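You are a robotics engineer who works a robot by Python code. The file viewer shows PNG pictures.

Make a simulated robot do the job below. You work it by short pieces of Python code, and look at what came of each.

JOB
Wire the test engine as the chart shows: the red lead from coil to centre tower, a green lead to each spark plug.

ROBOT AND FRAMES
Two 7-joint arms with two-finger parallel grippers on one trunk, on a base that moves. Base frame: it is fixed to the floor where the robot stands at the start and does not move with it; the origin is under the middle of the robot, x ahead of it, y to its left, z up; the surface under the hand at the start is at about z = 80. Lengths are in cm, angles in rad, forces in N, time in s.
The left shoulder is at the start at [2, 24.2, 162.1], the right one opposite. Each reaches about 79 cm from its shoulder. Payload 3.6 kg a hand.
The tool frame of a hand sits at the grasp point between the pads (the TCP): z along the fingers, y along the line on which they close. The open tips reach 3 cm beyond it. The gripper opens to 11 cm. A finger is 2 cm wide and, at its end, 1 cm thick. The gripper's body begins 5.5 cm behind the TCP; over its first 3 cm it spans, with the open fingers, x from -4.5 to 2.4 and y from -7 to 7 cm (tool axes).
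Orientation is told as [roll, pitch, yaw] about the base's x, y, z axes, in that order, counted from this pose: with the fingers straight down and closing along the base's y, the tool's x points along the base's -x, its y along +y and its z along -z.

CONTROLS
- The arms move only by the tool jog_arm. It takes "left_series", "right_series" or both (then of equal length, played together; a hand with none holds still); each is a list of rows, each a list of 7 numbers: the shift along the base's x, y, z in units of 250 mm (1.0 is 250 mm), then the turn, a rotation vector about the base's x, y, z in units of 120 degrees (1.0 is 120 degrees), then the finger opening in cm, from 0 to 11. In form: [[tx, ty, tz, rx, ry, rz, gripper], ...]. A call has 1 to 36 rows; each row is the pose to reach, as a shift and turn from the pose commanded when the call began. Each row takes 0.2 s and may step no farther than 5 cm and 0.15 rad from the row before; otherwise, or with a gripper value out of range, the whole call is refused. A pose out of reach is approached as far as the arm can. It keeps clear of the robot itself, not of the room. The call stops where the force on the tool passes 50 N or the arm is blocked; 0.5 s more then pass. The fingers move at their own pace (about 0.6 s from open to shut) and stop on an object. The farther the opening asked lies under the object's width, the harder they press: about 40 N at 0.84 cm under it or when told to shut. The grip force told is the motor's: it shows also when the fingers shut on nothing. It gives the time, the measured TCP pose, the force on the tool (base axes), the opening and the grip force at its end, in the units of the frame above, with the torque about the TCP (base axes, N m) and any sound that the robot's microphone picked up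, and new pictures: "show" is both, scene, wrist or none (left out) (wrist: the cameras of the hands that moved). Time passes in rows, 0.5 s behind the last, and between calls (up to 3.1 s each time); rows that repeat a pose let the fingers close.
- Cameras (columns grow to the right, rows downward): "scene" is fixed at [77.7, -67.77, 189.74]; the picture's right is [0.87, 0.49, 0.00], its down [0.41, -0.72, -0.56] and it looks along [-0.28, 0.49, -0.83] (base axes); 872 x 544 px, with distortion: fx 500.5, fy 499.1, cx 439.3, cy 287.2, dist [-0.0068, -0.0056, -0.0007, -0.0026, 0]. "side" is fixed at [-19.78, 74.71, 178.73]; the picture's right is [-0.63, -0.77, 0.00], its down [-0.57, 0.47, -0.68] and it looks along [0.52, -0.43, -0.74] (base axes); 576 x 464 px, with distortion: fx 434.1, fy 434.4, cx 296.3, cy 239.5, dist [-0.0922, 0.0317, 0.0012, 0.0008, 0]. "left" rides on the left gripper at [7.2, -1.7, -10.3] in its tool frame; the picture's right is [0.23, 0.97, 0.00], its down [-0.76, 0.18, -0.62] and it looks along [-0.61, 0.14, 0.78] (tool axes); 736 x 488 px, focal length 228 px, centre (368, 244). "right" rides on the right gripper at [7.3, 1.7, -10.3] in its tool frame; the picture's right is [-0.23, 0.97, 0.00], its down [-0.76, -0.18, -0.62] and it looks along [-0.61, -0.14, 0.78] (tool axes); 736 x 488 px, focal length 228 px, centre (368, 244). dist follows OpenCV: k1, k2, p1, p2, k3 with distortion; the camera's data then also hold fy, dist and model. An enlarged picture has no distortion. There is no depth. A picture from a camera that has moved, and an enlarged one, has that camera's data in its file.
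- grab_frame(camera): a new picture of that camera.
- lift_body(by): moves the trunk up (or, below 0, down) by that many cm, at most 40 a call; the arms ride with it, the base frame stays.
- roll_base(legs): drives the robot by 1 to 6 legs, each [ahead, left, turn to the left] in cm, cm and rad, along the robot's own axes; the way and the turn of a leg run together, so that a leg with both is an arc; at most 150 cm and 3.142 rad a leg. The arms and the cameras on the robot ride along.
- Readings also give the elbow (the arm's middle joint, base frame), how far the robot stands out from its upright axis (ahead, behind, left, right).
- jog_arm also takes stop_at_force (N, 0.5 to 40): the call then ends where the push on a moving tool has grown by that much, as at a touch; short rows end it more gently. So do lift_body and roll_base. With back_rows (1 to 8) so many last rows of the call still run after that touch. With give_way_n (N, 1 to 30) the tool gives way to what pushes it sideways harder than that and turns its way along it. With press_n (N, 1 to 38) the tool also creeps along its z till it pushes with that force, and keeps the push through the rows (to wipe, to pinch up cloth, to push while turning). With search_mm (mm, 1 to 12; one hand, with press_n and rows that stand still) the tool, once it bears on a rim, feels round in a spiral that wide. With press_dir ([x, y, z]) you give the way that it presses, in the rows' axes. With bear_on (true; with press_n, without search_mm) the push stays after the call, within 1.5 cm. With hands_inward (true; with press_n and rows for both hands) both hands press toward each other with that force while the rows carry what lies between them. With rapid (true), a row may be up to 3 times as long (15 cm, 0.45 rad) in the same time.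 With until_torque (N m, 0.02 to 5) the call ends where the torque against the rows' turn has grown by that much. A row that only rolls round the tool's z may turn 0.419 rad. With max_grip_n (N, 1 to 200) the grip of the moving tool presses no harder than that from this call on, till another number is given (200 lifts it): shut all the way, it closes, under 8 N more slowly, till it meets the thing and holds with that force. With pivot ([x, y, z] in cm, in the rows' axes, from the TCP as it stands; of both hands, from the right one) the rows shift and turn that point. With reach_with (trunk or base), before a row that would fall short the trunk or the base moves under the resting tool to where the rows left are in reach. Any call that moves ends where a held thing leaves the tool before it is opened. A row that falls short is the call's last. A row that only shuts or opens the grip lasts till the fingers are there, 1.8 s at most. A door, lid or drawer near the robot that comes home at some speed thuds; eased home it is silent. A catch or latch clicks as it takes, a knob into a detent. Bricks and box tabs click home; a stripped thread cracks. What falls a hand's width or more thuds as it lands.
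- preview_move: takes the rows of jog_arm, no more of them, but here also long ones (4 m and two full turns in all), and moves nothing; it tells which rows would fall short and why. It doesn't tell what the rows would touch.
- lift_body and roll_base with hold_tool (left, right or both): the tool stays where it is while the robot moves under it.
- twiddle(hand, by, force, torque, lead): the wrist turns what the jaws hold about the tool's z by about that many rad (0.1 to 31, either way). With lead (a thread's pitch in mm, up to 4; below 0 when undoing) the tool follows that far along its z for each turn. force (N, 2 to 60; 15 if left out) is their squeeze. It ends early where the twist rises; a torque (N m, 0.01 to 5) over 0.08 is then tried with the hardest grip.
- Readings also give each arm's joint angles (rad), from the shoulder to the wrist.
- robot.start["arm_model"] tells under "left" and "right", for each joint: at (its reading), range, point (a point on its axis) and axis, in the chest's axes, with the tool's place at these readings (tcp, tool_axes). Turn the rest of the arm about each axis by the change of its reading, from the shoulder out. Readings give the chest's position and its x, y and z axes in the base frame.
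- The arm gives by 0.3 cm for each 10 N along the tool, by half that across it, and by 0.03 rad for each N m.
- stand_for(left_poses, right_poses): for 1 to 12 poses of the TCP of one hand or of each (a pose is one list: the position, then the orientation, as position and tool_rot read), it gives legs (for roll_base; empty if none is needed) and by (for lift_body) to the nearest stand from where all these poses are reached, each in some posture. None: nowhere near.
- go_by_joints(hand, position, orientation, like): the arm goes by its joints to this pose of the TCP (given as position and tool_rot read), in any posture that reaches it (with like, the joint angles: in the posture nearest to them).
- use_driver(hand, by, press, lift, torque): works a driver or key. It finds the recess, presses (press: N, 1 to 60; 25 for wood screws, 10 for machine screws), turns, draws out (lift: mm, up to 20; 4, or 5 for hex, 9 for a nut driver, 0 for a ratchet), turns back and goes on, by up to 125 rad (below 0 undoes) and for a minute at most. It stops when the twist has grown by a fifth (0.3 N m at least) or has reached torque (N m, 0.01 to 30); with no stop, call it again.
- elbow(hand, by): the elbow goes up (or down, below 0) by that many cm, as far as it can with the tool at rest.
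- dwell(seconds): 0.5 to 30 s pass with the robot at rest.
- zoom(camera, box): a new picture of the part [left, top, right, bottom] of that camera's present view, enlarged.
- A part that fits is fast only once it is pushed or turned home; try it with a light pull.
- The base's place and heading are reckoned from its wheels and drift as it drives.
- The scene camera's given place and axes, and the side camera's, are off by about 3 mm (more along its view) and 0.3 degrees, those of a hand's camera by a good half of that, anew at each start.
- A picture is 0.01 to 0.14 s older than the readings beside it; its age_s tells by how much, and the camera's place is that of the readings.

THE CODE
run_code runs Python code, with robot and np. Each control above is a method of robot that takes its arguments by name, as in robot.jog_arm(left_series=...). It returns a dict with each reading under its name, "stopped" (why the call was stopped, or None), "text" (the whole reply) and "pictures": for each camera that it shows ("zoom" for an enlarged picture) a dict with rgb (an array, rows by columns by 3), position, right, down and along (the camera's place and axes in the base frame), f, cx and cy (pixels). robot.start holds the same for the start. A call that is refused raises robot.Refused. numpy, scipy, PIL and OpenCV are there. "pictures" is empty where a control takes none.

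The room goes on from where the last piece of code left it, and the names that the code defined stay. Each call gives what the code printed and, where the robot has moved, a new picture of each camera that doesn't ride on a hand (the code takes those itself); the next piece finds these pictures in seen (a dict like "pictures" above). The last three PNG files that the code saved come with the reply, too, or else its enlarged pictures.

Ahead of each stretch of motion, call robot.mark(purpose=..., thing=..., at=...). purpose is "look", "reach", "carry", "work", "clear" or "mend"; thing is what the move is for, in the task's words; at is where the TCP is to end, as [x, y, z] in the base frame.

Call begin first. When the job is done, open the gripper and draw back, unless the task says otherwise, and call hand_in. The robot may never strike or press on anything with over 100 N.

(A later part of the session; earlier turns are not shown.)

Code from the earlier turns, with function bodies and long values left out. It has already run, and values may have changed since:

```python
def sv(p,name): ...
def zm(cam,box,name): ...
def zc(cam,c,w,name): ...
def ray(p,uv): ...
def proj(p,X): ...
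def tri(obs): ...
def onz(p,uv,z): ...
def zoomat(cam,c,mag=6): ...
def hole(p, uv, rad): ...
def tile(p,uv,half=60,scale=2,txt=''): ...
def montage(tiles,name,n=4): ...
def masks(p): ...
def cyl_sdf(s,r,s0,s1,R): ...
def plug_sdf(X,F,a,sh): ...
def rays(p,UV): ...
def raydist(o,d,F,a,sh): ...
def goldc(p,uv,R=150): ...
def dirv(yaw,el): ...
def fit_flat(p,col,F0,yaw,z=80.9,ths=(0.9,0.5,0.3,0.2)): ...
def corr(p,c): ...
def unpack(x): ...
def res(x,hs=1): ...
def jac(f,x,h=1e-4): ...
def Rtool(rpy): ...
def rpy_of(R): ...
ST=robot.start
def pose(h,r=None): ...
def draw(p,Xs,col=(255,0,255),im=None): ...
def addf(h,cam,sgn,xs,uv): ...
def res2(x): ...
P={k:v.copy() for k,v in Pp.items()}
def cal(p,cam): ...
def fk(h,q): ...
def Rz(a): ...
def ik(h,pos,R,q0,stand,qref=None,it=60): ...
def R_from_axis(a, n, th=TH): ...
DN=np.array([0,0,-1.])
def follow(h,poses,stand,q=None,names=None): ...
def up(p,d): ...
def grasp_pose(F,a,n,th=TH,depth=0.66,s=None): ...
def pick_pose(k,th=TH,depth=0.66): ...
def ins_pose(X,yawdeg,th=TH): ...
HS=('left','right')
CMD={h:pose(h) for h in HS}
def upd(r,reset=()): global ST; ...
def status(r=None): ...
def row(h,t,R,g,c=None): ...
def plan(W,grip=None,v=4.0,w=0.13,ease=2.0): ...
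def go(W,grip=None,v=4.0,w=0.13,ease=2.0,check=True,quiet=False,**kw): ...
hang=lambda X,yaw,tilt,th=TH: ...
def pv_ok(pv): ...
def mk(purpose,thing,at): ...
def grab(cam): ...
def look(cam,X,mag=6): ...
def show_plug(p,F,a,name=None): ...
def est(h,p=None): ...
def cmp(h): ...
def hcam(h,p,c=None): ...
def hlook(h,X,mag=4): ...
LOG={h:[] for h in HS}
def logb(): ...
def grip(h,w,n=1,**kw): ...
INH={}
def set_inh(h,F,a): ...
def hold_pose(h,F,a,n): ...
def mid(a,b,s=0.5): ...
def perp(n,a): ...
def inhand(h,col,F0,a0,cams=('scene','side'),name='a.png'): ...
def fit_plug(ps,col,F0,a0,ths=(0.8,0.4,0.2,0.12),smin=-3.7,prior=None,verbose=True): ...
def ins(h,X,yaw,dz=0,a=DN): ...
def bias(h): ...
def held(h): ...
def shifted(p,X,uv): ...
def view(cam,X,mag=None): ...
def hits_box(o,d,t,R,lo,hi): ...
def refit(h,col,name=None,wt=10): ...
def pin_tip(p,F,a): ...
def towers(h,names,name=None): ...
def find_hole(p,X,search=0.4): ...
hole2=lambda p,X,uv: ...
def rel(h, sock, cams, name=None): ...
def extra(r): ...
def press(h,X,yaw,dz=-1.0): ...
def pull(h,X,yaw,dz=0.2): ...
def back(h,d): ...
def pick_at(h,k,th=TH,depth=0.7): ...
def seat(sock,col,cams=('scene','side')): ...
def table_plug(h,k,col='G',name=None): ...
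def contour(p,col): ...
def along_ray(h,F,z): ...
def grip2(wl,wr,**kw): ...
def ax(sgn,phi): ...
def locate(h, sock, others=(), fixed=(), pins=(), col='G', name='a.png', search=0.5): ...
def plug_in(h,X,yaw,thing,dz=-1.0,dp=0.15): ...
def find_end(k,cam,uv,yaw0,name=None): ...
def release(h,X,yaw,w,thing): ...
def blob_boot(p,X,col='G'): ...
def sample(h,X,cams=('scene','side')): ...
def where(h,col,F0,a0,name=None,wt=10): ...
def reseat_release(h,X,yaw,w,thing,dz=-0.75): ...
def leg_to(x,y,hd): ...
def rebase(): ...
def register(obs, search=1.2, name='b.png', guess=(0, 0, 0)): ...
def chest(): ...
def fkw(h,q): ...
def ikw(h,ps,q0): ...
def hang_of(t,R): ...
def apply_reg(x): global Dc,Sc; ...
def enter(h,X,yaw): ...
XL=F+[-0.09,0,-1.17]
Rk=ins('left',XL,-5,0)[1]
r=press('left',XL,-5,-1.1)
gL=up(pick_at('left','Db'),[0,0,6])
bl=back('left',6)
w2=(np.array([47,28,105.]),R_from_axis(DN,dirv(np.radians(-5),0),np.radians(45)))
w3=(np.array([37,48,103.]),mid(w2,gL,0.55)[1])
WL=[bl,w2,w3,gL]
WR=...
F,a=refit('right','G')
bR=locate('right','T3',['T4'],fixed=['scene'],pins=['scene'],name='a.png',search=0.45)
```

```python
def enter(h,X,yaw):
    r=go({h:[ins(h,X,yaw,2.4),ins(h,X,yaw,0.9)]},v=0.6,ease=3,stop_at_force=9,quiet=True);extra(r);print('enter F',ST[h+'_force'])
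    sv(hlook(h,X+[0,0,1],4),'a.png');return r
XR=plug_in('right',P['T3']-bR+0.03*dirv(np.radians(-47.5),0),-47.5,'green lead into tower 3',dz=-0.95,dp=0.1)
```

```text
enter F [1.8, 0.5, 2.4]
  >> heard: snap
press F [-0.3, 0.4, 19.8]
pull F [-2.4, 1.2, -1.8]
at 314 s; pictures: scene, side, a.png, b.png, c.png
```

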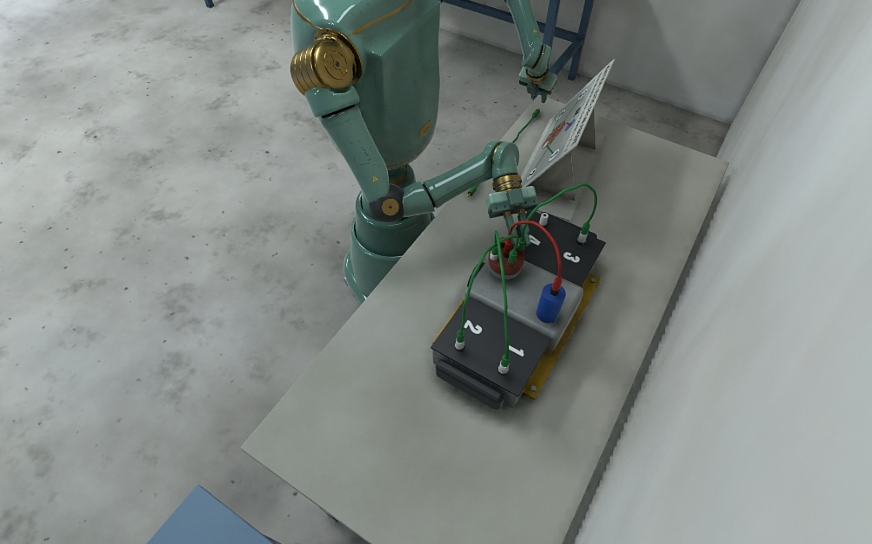

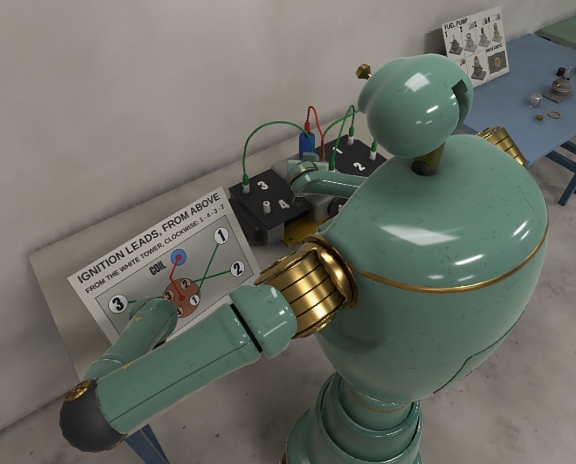

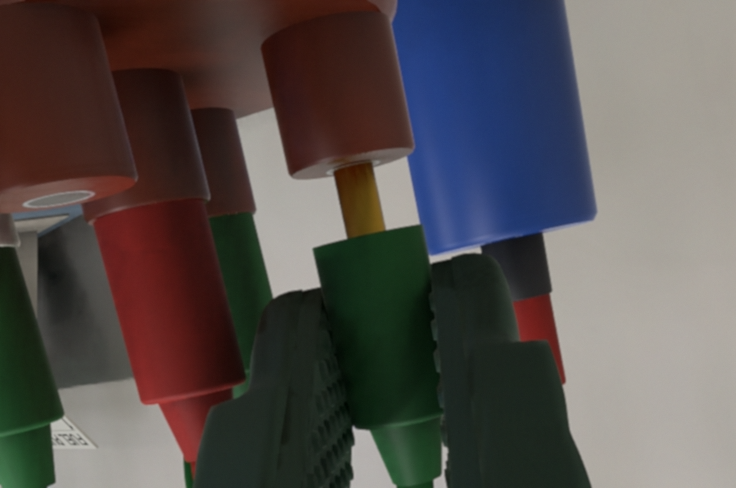

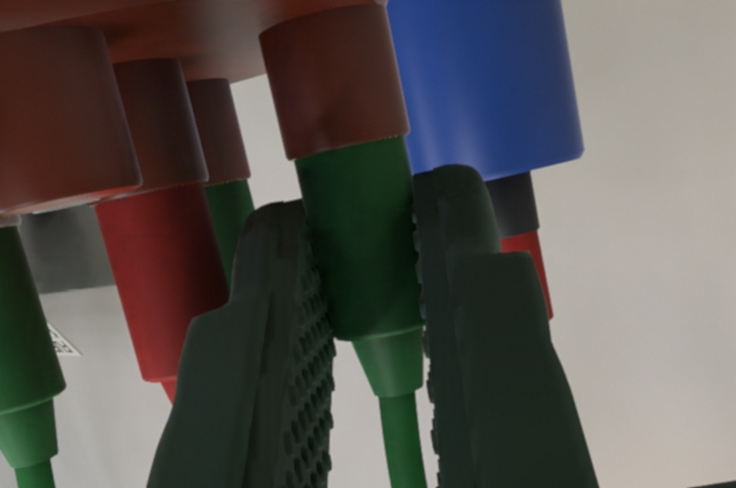

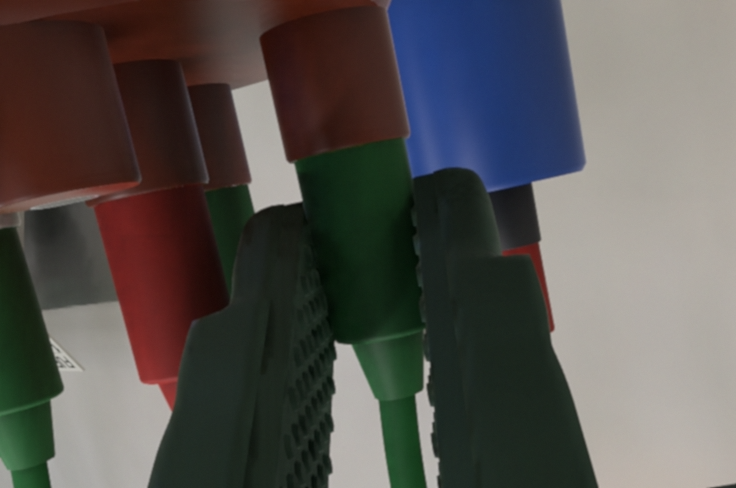

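```python
release('right',XR,-47.5,2.15,'green lead in tower 3')
g=pick_at('right','Da');gR=up(g,[0,0,6]);br=back('right',7)
WR=[br,up(mid(br,gR,0.55),[0,0,3]),gR]
print(robot.preview_move(**plan({'right':WR+[g]}))['text'])
```

```text
release None [-0.4, 0.3, -0.2] 2.12
right hand would fall short: row 13, 14, 15, 16, 17, 18, 19, 20, 21, 22, 23, 24, 25, 26 (row 13: the arm would meet the robot's body; short by 0.5 cm and 0.052 rad; another posture of the arm reaches the last pose; with reach_with the robot looks for a place from which the rows are in reach)
at 315 s; pictures: scene, side
```

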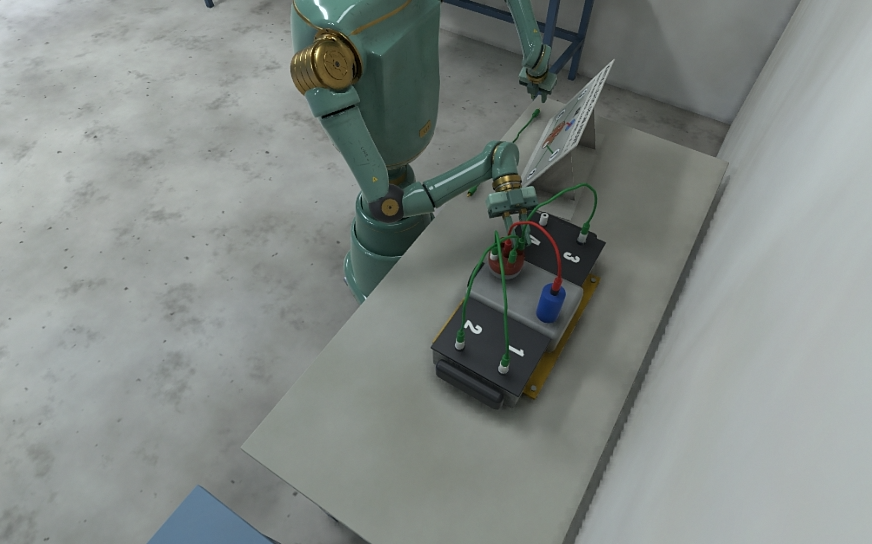

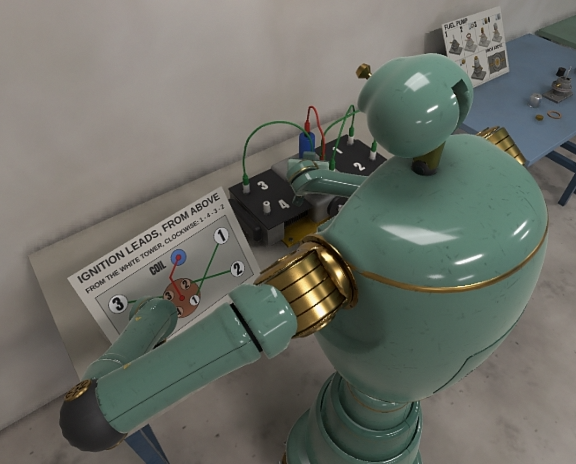

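```python
opts={}
for thd in(65,72,78):
    g=pick_at('right','Da',np.radians(thd));gR=up(g,[0,0,5])
    for wi,(pos,s) in enumerate((([43,16,103],0.6),([40,16,98],0.85),([37,18,93],1.0),([42,12,104],1.0))):
        W=[br,(np.array(pos,float),mid(br,gR,s)[1]),gR];t=robot.preview_move(**plan({'right':W+[g]}))['text'];opts[thd,wi]=W;print(thd,wi,t[:260])
```

```text
65 0 right hand would fall short: row 14, 15, 16, 17, 18, 19, 20, 21, 22, 23, 24, 25, 26 (row 14: the arm would meet the robot's body; short by 0.8 cm and 0.122 rad; another posture of the arm reaches the last pose; with reach_with the robot looks for a place from 
65 1 right hand would fall short: row 16, 17, 18, 19, 20, 21, 22, 23, 24, 25, 26, 27, 28 (row 16: the arm would meet the robot's body; short by 0.8 cm and 0.175 rad; another posture of the arm reaches the last pose; with reach_with the robot looks for a place from 
65 2 right hand would fall short: row 16, 17, 18, 19, 20, 21, 22, 23, 24, 25, 26, 27, 28, 29, 30 (row 16: the arm would meet the robot's body; short by 0.5 cm and 0.122 rad; another posture of the arm reaches the last pose; with reach_with the robot looks for a pla
65 3 right hand would fall short: row 14, 15, 16, 17, 18, 19, 20, 21, 22, 23, 24, 25, 26, 27, 28, 29, 30, 31, 32, 33 (row 14: the arm would meet the robot's body; short by 0.1 cm and 0.052 rad; another posture of the arm reaches the last pose; with reach_with the r
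72 0 right hand would fall short: row 14, 15, 16, 17, 18, 19, 20, 21, 22, 23, 24, 25, 26 (row 14: the arm would meet the robot's body; short by 0.4 cm and 0.07 rad; another posture of the arm reaches the last pose; with reach_with the robot looks for a place from w
72 1 right hand would fall short: row 16, 17, 18, 19, 20, 21, 22, 23, 24, 25, 26, 27, 28 (row 16: the arm would meet the robot's body; short by 0.3 cm and 0.07 rad; another posture of the arm reaches the last pose; with reach_with the robot looks for a place from w
72 2 right hand would fall short: row 17, 18, 19, 20, 21, 22, 23, 24, 25, 26, 27, 28, 29, 30 (row 17: the arm would meet the robot's body; short by 0.6 cm and 0.122 rad; another posture of the arm reaches the last pose; with reach_with the robot looks for a place f
72 3 right hand would fall short: row 16, 17, 18, 19, 20, 21, 22, 23, 24, 25, 26, 27, 28, 29, 30, 31, 32, 33 (row 16: the arm would meet the robot's body; short by 0.3 cm and 0.175 rad; another posture of the arm reaches the last pose; with reach_with the robot loo
78 0 right hand would fall short: row 15, 16, 17, 18, 19, 20, 21, 22, 23, 24, 25, 26 (row 15: the arm would meet the robot's body; short by 0.4 cm and 0.052 rad; another posture of the arm reaches the last pose; with reach_with the robot looks for a place from whic
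78 1 every row is in reach
78 2 every row is in reach
78 3 every row is in reach
at 315 s; pictures: scene, side
```

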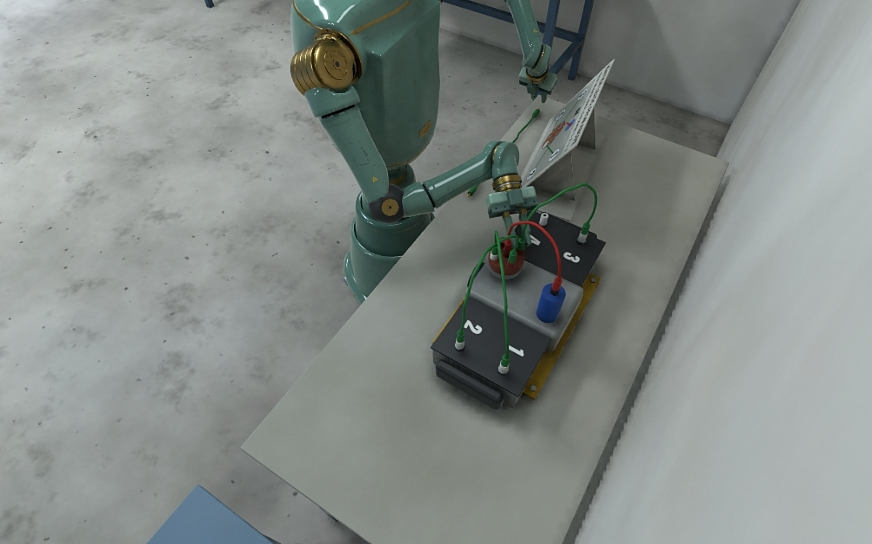

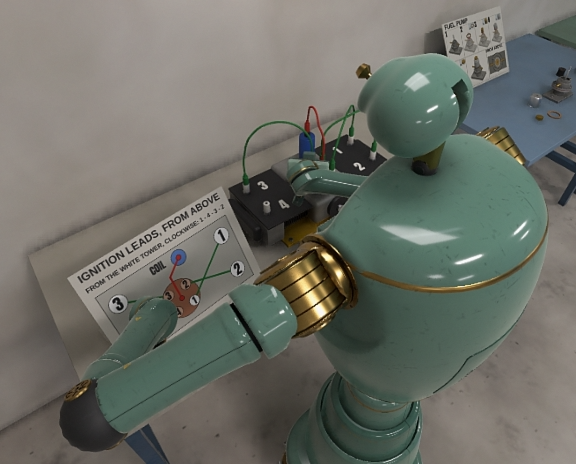

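```python
W=opts[78,2];mk('reach','green lead for spark plug 4',W[-1][0])
go({'right':W},v=3.2,ease=3);logb()
FL,aL=table_plug('left','Db',name='a.png');FR,aR=table_plug('right','Da',name='b.png');print(bias('left'),bias('right'))
montage(seat('T3','G')+seat('P3','G'),'c.png')
```

```text
rows 31
t 321.6 stopped None
  left [33.61, 75.57, 89.19] [-0.007, 0.438, -1.619] F [0.0, 0.9, -0.6] w 2.81 0.1 q [ 0.67  1.35 -1.28  2.    1.23 -1.65 -0.26] elb [13.34, 82.23, 121.5] err [-0.14  0.08  0.16]
  right [31.72, 32.97, 88.39] [0.004, 0.209, 1.527] F [1.0, -0.3, 0.0] w 2.12 0.0 q [ 0.81 -0.03 -1.48  1.59  1.66 -2.41  0.94] elb [29.15, 8.18, 106.23] err [ 0.02 -0.    0.18]
  fit n [160] med 0.003
left Db [33.854 77.954 80.392] [ 0.047  0.999 -0.001] d [-0.085 -0.206 -0.253]
  fit n [152] med 0.003
right Da [31.622 30.811 80.383] [-0.044 -0.999 -0.   ] d [ 0.034 -0.139 -0.34 ]
[-0.046  0.031  0.148] [-0.015  0.028  0.062]
T3 gap [np.float64(-0.08), np.float64(-0.06)]
P3 gap [np.float64(-0.02), np.float64(0.0)]
at 322 s; pictures: scene, side, a.png, b.png, c.png
```

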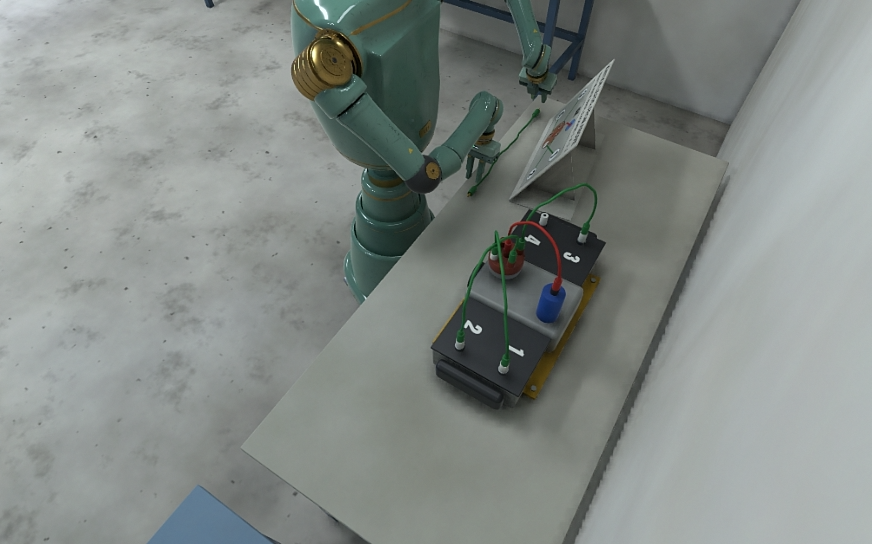

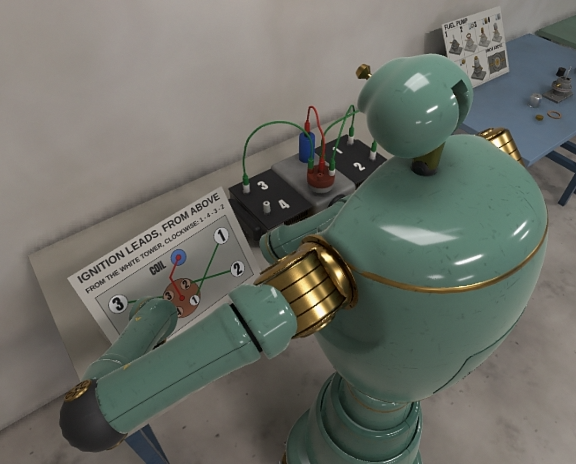

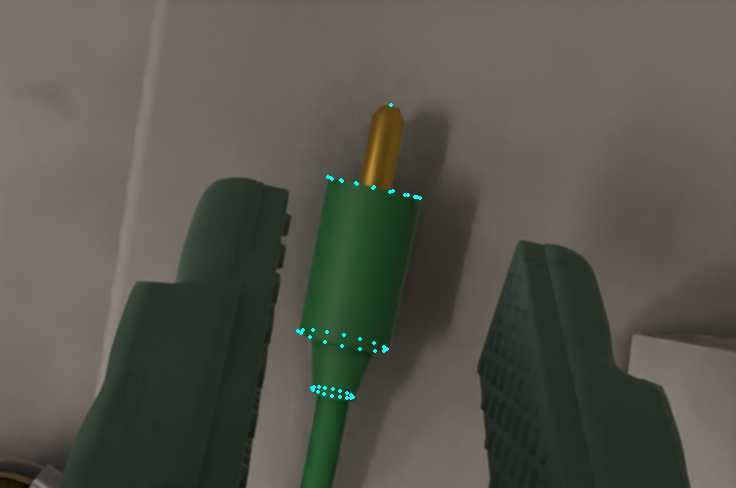

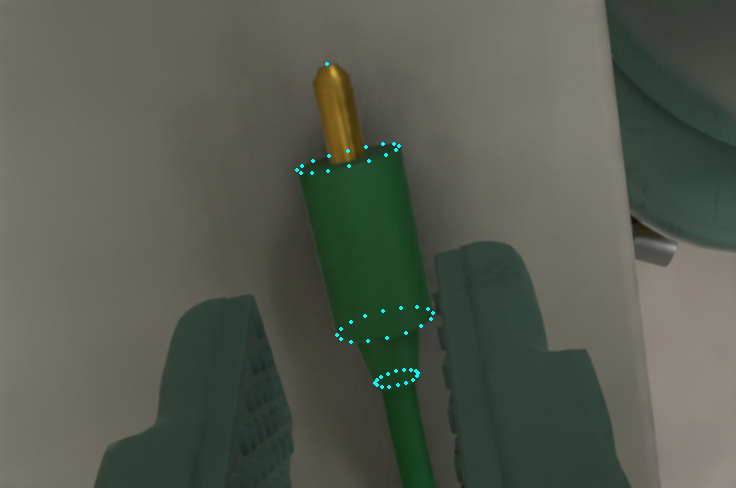

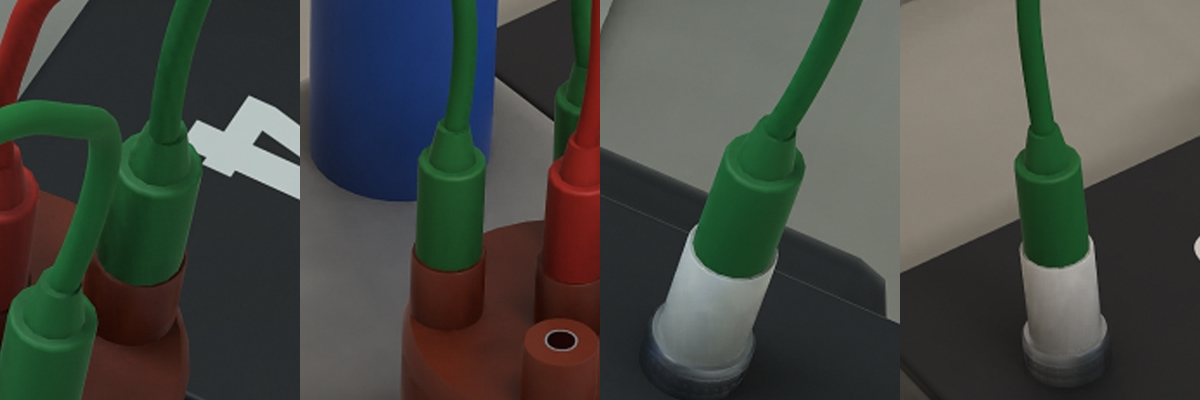

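```python
FL=along_ray('left',FL,80.56);FR=along_ray('right',FR,80.6)
gL=grasp_pose(FL,aL,DN,depth=0.7);gR=grasp_pose(FR,aR,DN,np.radians(78),depth=0.7)
mk('reach','green lead for spark plug 4',gR[0])
go({'left':[gL],'right':[gR]},{'left':3.2,'right':3.0},v=1.6)
assert max(ST['left_force'][2],ST['right_force'][2])<5
grip2(0,0);logb()
set_inh('left',FL,aL);set_inh('right',FR,aR)
for h,n in(('left','a.png'),('right','b.png')):
    F,a=refit(h,'G',n);set_inh(h,F,a)
```

```text
rows 6
t 323.3 stopped None
  left [33.76, 75.39, 83.15] [-0.001, 0.44, -1.618] F [-0.2, 0.4, 4.6] w 3.2 0.1 q [ 0.6   1.22 -1.32  1.83  1.09 -1.53 -0.28] elb [14.86, 80.43, 117.63] err [0.04 0.03 0.15]
  right [31.69, 32.79, 83.2] [0.004, 0.209, 1.527] F [0.0, 0.0, -0.6] w 3.03 0.0 q [ 0.72 -0.04 -1.48  1.46  1.42 -2.22  0.72] elb [27.04, 8.24, 104.06] err [-0.   -0.01  0.16]
t 324.0 stopped None
  left [33.79, 75.35, 83.15] [-0.001, 0.441, -1.623] F [1.7, 1.3, 4.9] w 1.53 39.8 q [ 0.6   1.22 -1.32  1.83  1.08 -1.52 -0.28] elb [14.86, 80.43, 117.63] err [ 0.07 -0.01  0.15]
  right [31.74, 32.77, 83.2] [0.004, 0.209, 1.527] F [0.0, 0.2, -0.8] w 1.51 40.2 q [ 0.72 -0.04 -1.48  1.46  1.42 -2.22  0.72] elb [27.04, 8.24, 104.06] err [ 0.05 -0.03  0.16]
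in hand left (array([1.319, 0.   , 3.309]), array([ 0.906, -0.   ,  0.423])) 65.0
in hand right (array([ 1.47 , -0.   ,  2.809]), array([ 0.978, -0.   ,  0.208])) 78.0
  fit n [196] med 0.003
moved in hand [ 0.016  0.148 -0.032] [ 0.001 -0.    -0.004]
in hand left (array([1.44 , 0.009, 3.401]), array([0.905, 0.001, 0.426])) 64.77456117719979
  fit n [173] med 0.004
moved in hand [ 0.035  0.178 -0.133] [ 0.    -0.     0.004]
in hand right (array([ 1.267, -0.027,  2.902]), array([ 0.979, -0.   ,  0.204])) 78.21486989337933
at 324 s; pictures: scene, side, a.png, b.png
```

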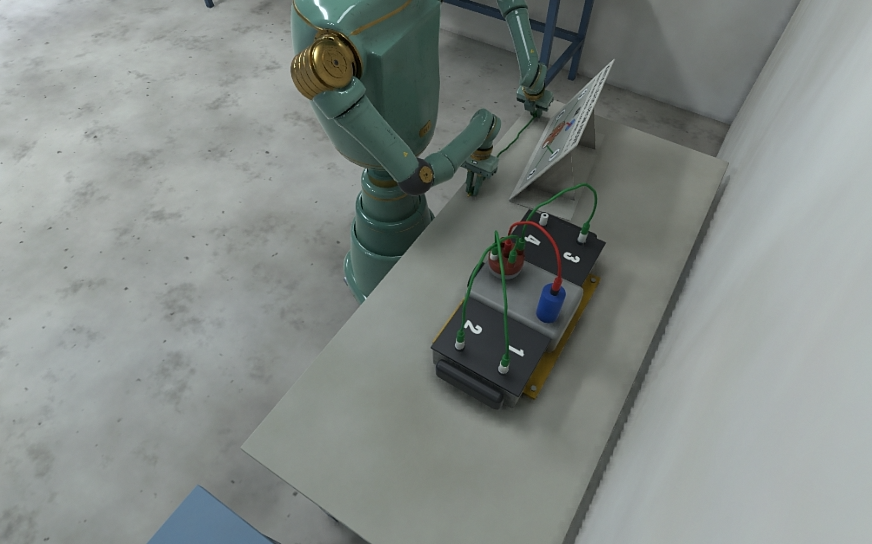

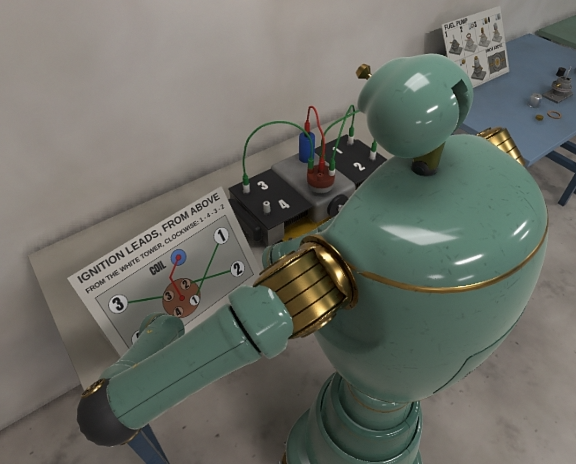

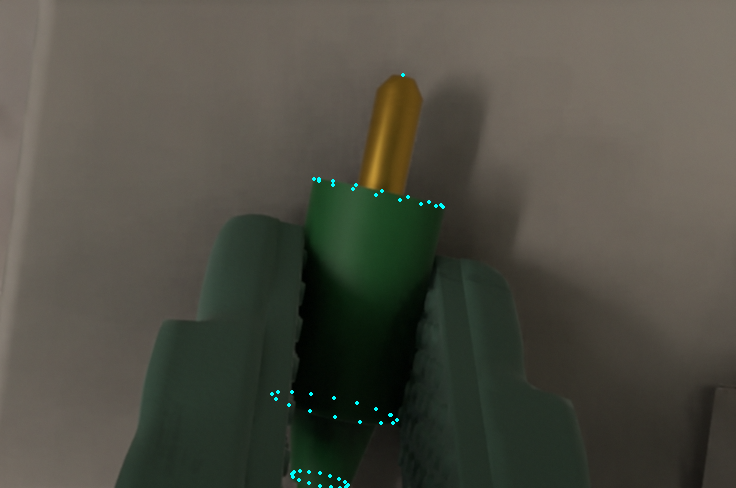

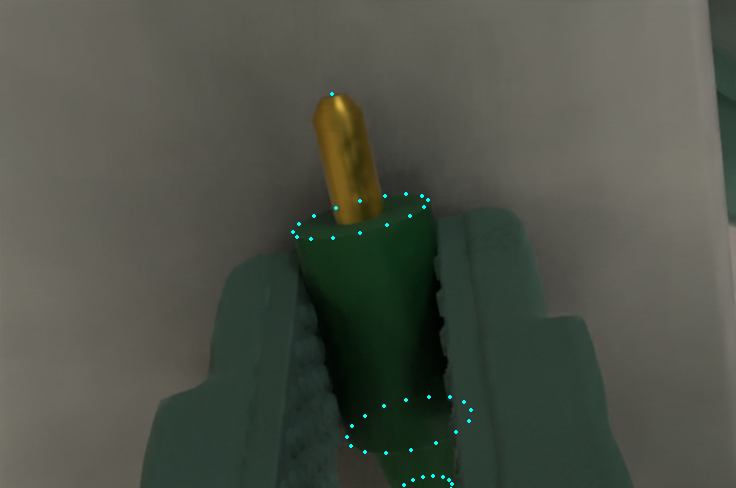

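```python
WL=[up(CMD['left'],[0,-0.8,3]),hold_pose('left',[35,67,90],ax(1,10),[0.15,0,-1]),hold_pose('left',[43,50,100],ax(1,35),[0.6,0,-0.8]),hold_pose('left',[50,29,102],ax(1,75),[1,-0.1,-0.2]),ins('left',P['P4']-bias('left'),-15,4.5)]
WR=[up(CMD['right'],[0,-0.3,3]),hold_pose('right',[34,21,90],ax(-1,10),[0.15,0,-1]),hold_pose('right',[42,7.5,99],ax(-1,35),[0.6,0,-0.8]),hold_pose('right',[48.5,6.3,105],ax(-1,75),[1,0,-0.2]),ins('right',P['T4']-bias('right')+[-0.5,0.3,0],-5,6.5)]
mk('carry','green lead for spark plug 4',WL[-1][0])
go({'left':WL,'right':WR},v=3.5,ease=3);logb()
for h in HS:
    F,a=refit(h,'G');set_inh(h,F,a)
sv(grab('left'),'a.png');sv(grab('right'),'b.png');sv(look('scene',[55,13,102],5),'c.png')
```

```text
right hand would fall short: row 12, 13, 14, 15, 16, 17 (row 12: joint 4 at its end (1 is at the shoulder); short by 1.0 cm and 0.07 rad; another posture of the arm reaches the last pose; with reach_with the robot looks for a place from which the rows are in reach)
Traceback (most recent call last):
  File "code100", line 4, in <module>
    go({'left':WL,'right':WR},v=3.5,ease=3);logb()
    ~~^^^^^^^^^^^^^^^^^^^^^^^^^^^^^^^^^^^^^
  File "code15", line 45, in go
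    if not pv_ok(pv): print(pv['text']);raise RuntimeError('preview')
                                        ^^^^^^^^^^^^^^^^^^^^^^^^^^^^^
RuntimeError: preview
at 324 s; pictures: scene, side
```

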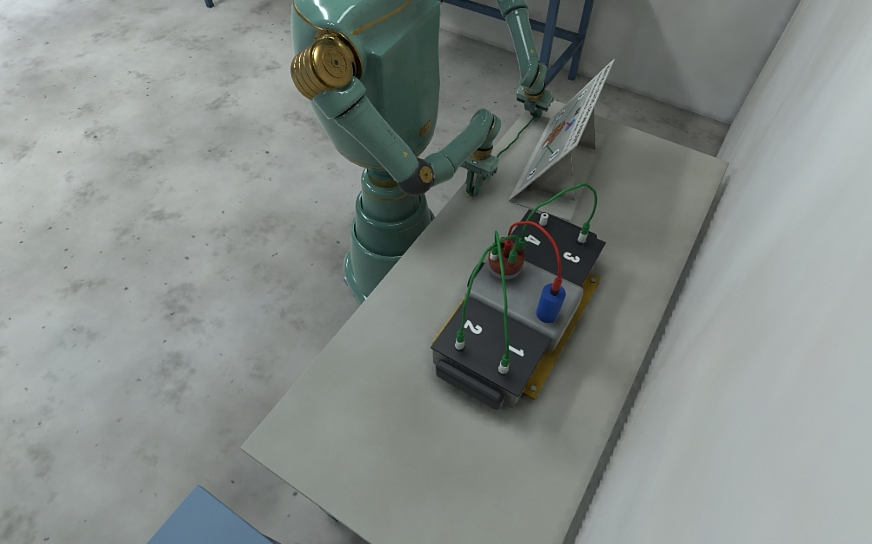

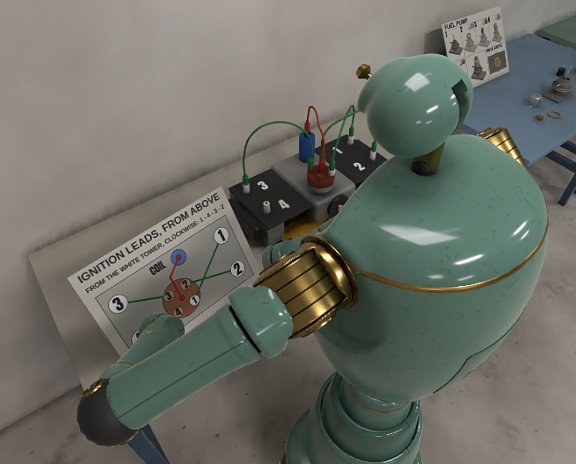

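```python
WL[2]=hold_pose('left',[43,52,99],ax(1,35),[0.6,0,-0.8]);WL[3]=hold_pose('left',[49,32,102],ax(1,72),[1,-0.1,-0.2])
WR[2]=hold_pose('right',[45,11,96],ax(-1,35),[0.65,0,-0.75]);WR[3]=hold_pose('right',[50.5,8.5,102],ax(-1,72),[1,0,-0.15])
go({'left':WL,'right':WR},v=3.5,ease=3);logb()
for h in HS:
    F,a=refit(h,'G');set_inh(h,F,a)
sv(grab('left'),'a.png');sv(grab('right'),'b.png');sv(look('scene',[55,13,102],5),'c.png')
```

```text
rows 25
t 330.0 stopped None
  left [54.95, 23.18, 100.39] [0.006, -1.13, -0.265] F [-1.0, 0.3, -0.4] w 1.53 40.4 q [ 0.82  0.17 -1.3   1.69  0.15 -1.42  1.61] elb [29.22, 55.23, 106.54] err [0.07 0.07 0.13]
  right [49.69, 6.42, 106.32] [-0.02, -1.366, -0.056] F [0.0, 0.5, 0.1] w 1.51 40.5 q [ 0.13  0.62 -0.59  2.3  -0.19 -1.29  1.42] elb [12.09, -13.03, 102.91] err [ 0.1  -0.02  0.15]
  fit n [198] med 0.002
moved in hand [-0.058  0.008  0.006] [-0.001 -0.003  0.   ]
in hand left (array([1.459, 0.002, 3.346]), array([ 0.905, -0.003,  0.426])) 64.75657768103667
  fit n [182] med 0.003
moved in hand [-0.131  0.02  -0.012] [-0.001 -0.006  0.   ]
in hand right (array([ 1.306, -0.019,  2.775]), array([ 0.979, -0.006,  0.203])) 78.26151859734964
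at 330 s; pictures: scene, side, a.png, b.png, c.png
```

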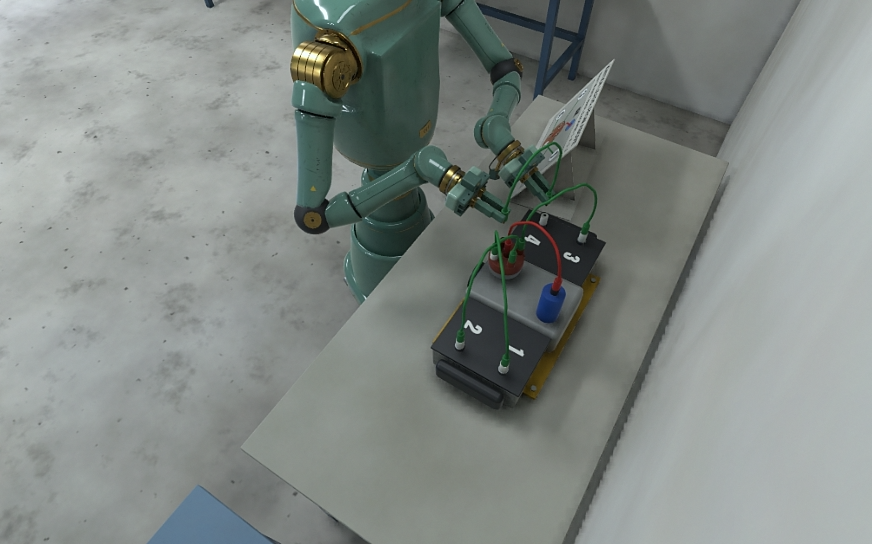

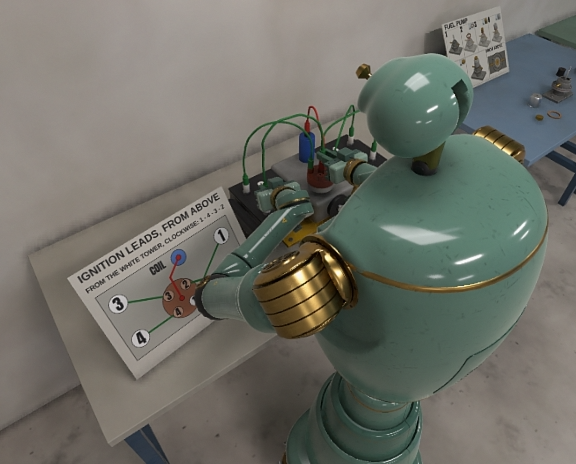

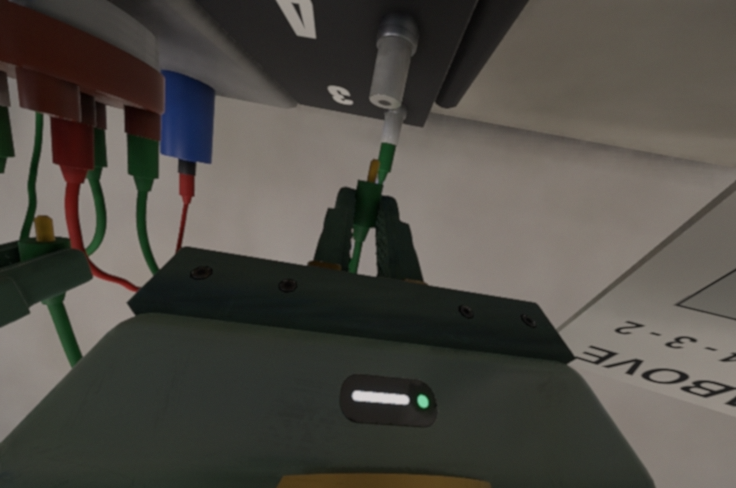

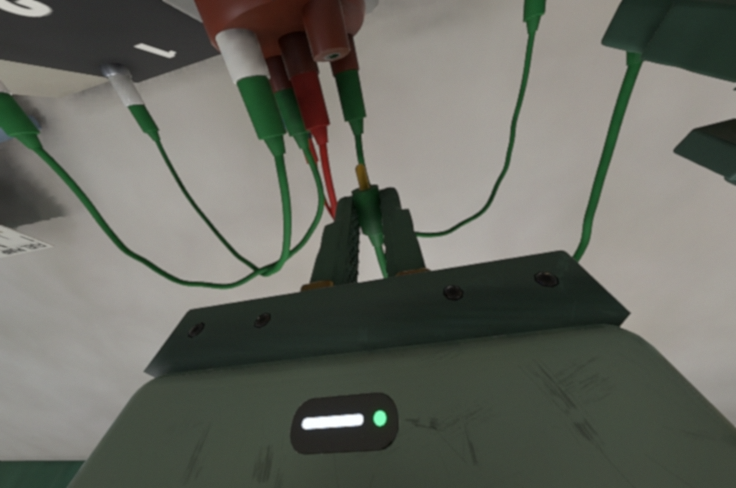

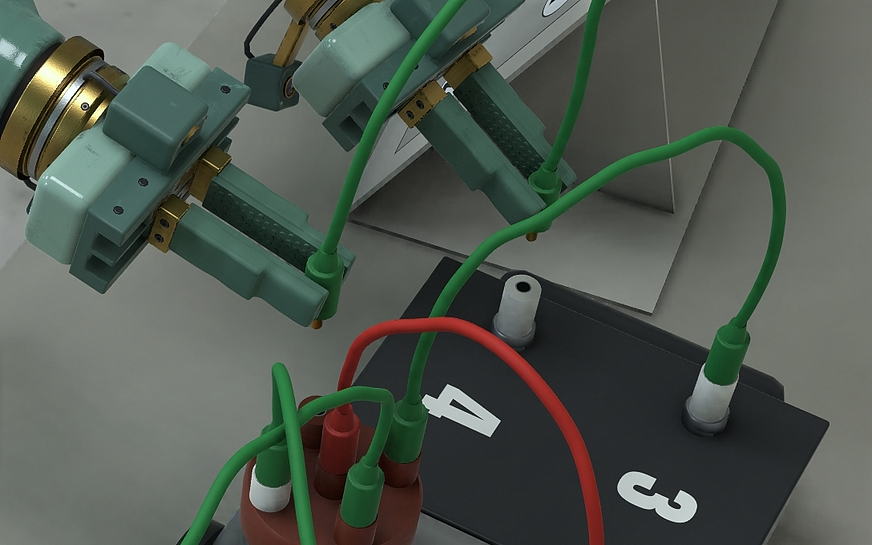

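```python
bL=locate('left','P4',[],fixed=['scene'],pins=['scene'],name='a.png',search=0.6)
bR=locate('right','T4',[],fixed=['scene'],pins=['scene'],name='b.png',search=0.5)
```

```text
left b [-0.219  0.168  0.316] sd [0.04  0.026 0.027] b0 [0.016 0.034 0.17 ] rot [-0.  0. -0.] res [1.539 0.085 0.235 0.08  0.74 ] tip-sock [-0.274  0.182  3.477]
right b [-0.204 -0.079  0.288] sd [0.041 0.029 0.026] b0 [ 0.032 -0.001  0.119] rot [-0.001  0.    -0.   ] res [1.504 0.217 0.336 0.378 0.892] tip-sock [-0.823  0.226  5.467]
at 330 s; pictures: a.png, b.png
```

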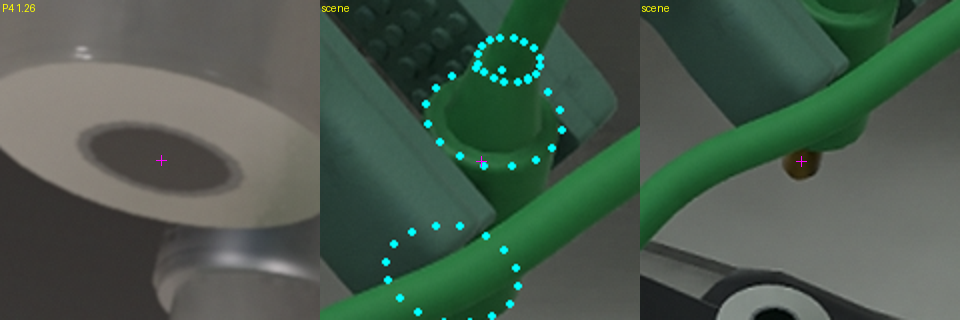

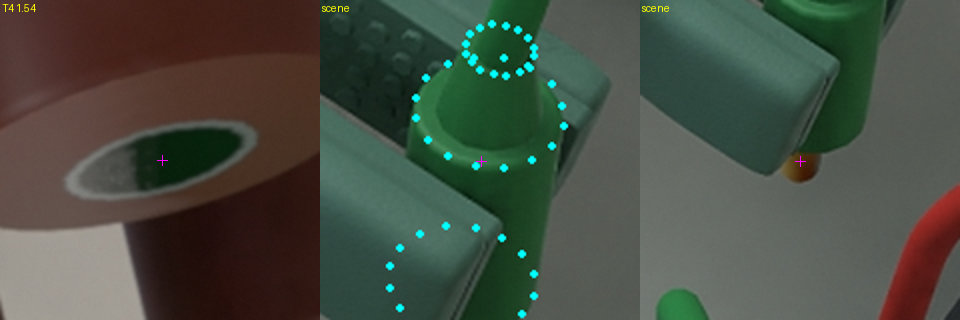

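```python
XL=plug_in('left',P['P4']-bL,-15,'green lead into spark plug 4',dz=-1.0,dp=0.12)
```

```text
enter F [1.0, 1.6, 3.7]
  >> heard: snap
press F [0.1, 2.5, 21.8]
pull F [-0.2, 2.9, -0.9]
at 336 s; pictures: scene, side, a.png, b.png, c.png
```

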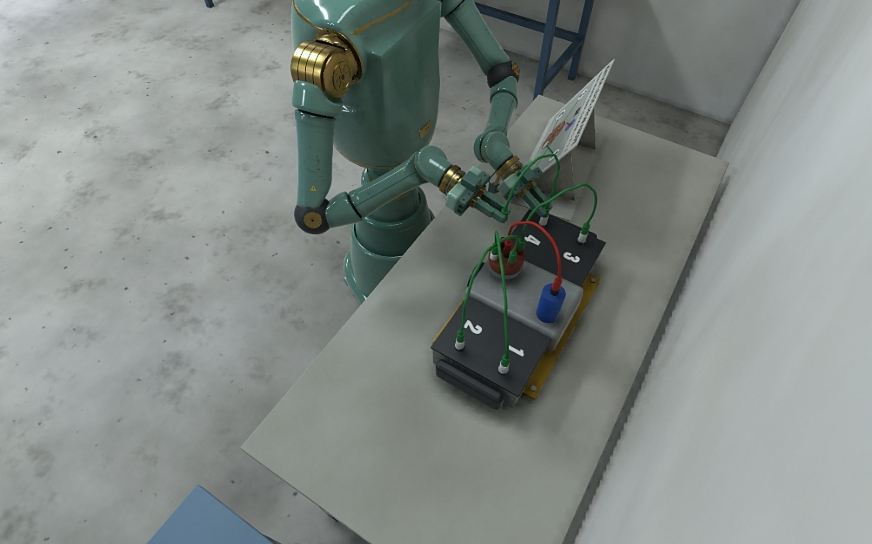

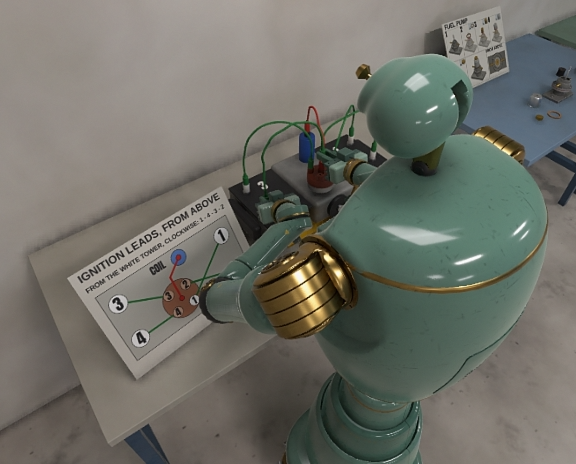

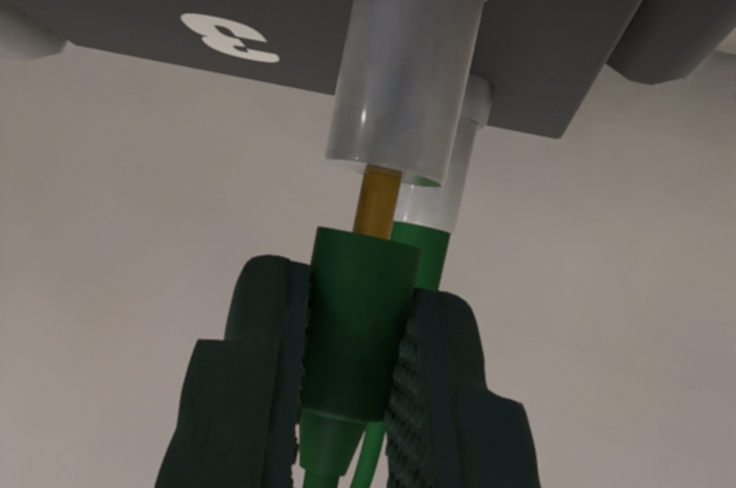

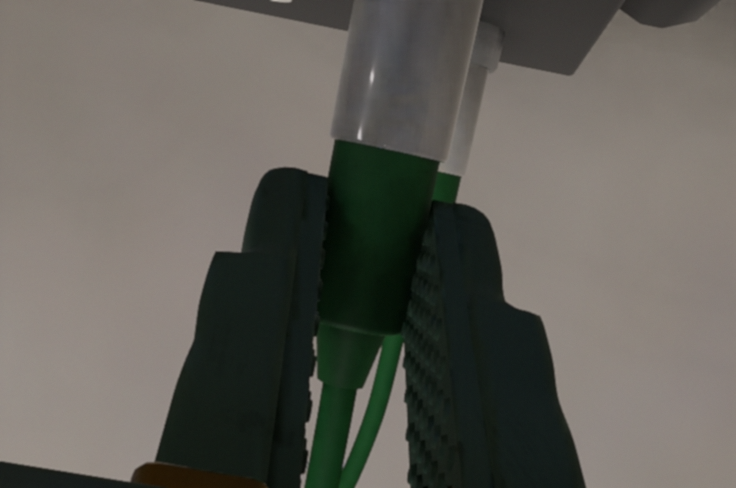

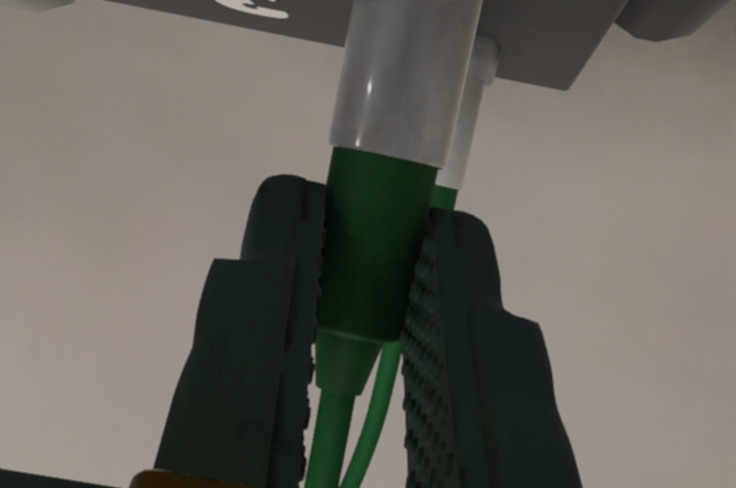

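```python
XL=XL+[0,0.07,0]
pull('left',XL,-15,0.2);pP4=hlook('left',XL+[0,0,1.5],4)
release('left',XL,-15,3.0,'green lead in spark plug 4')
bR=locate('right','T4',[],fixed=['scene'],pins=['scene'],name='a.png',search=0.5)
XR=plug_in('right',P['T4']-bR,-5,'green lead into tower 4',dz=-0.95,dp=0.15)
sv(hlook('left',XL+[0,0,1.5],4),'a.png')
```

```text
pull F [-0.3, 0.9, -5.3]
release None [0.2, 0.7, -1.6] 3.04
right b [-0.205 -0.083  0.293] sd [0.041 0.029 0.026] b0 [ 0.032 -0.001  0.119] rot [-0.001  0.    -0.   ] res [1.525 0.217 0.338 0.392 0.898] tip-sock [-0.824  0.221  5.471]
enter F [2.4, -1.3, 2.2]
  >> heard: snap
press F [0.0, -0.1, 22.8]
pull F [1.0, -1.5, -0.1]
at 344 s; pictures: scene, side, b.png, c.png, a.png
```

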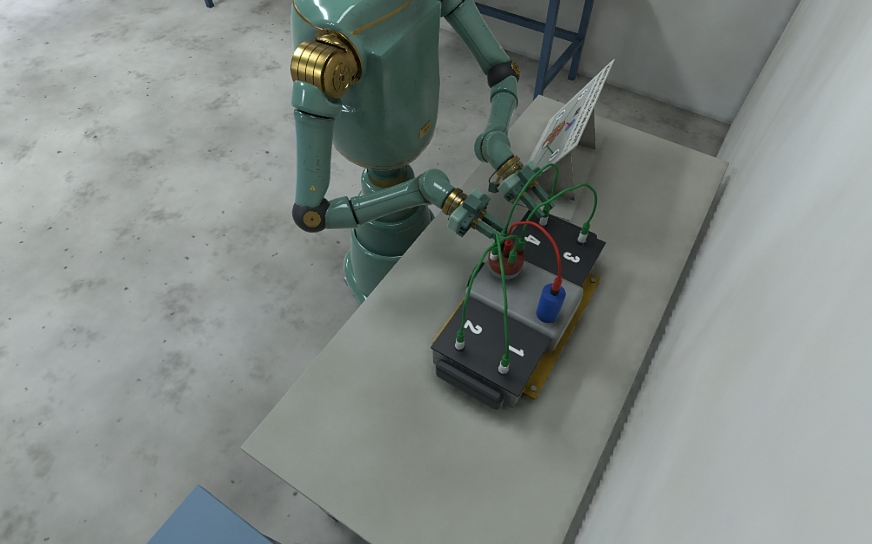

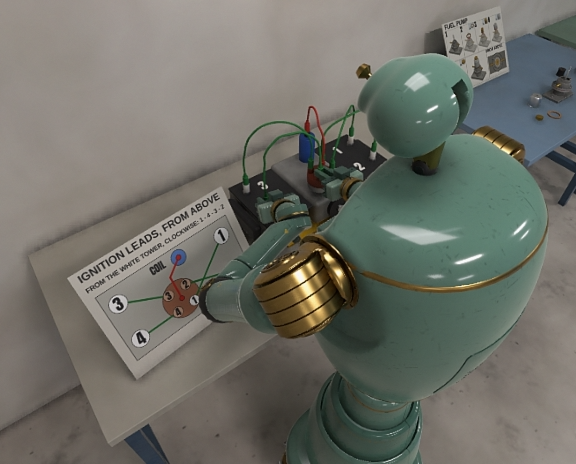

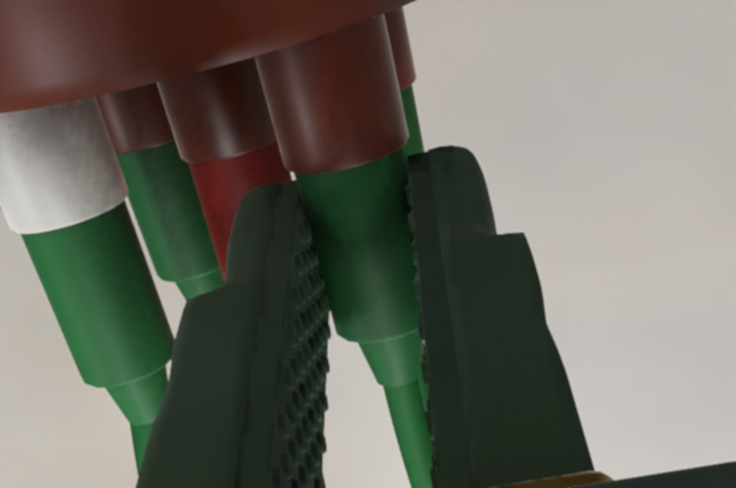

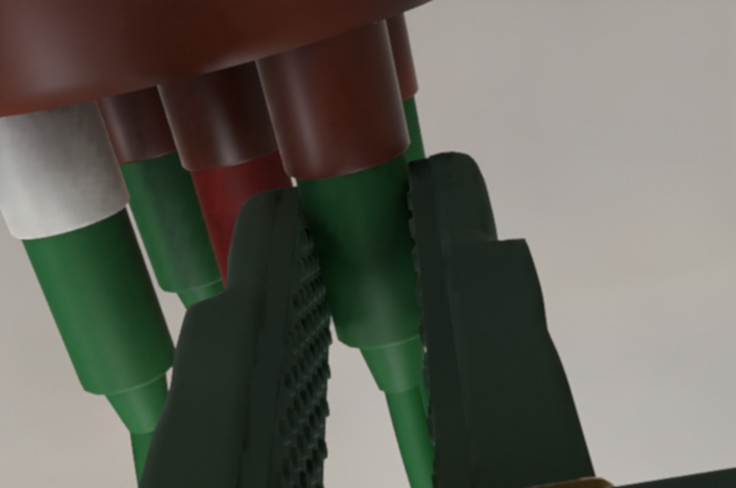

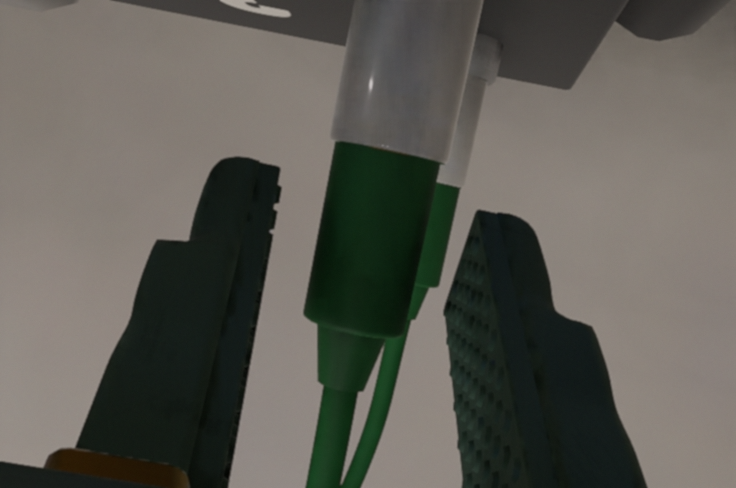

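```python
pull('right',XR,-5,0.19)
```

```text
pull F [0.8, -2.2, -2.8]
at 344 s; pictures: scene, side, c.png
```

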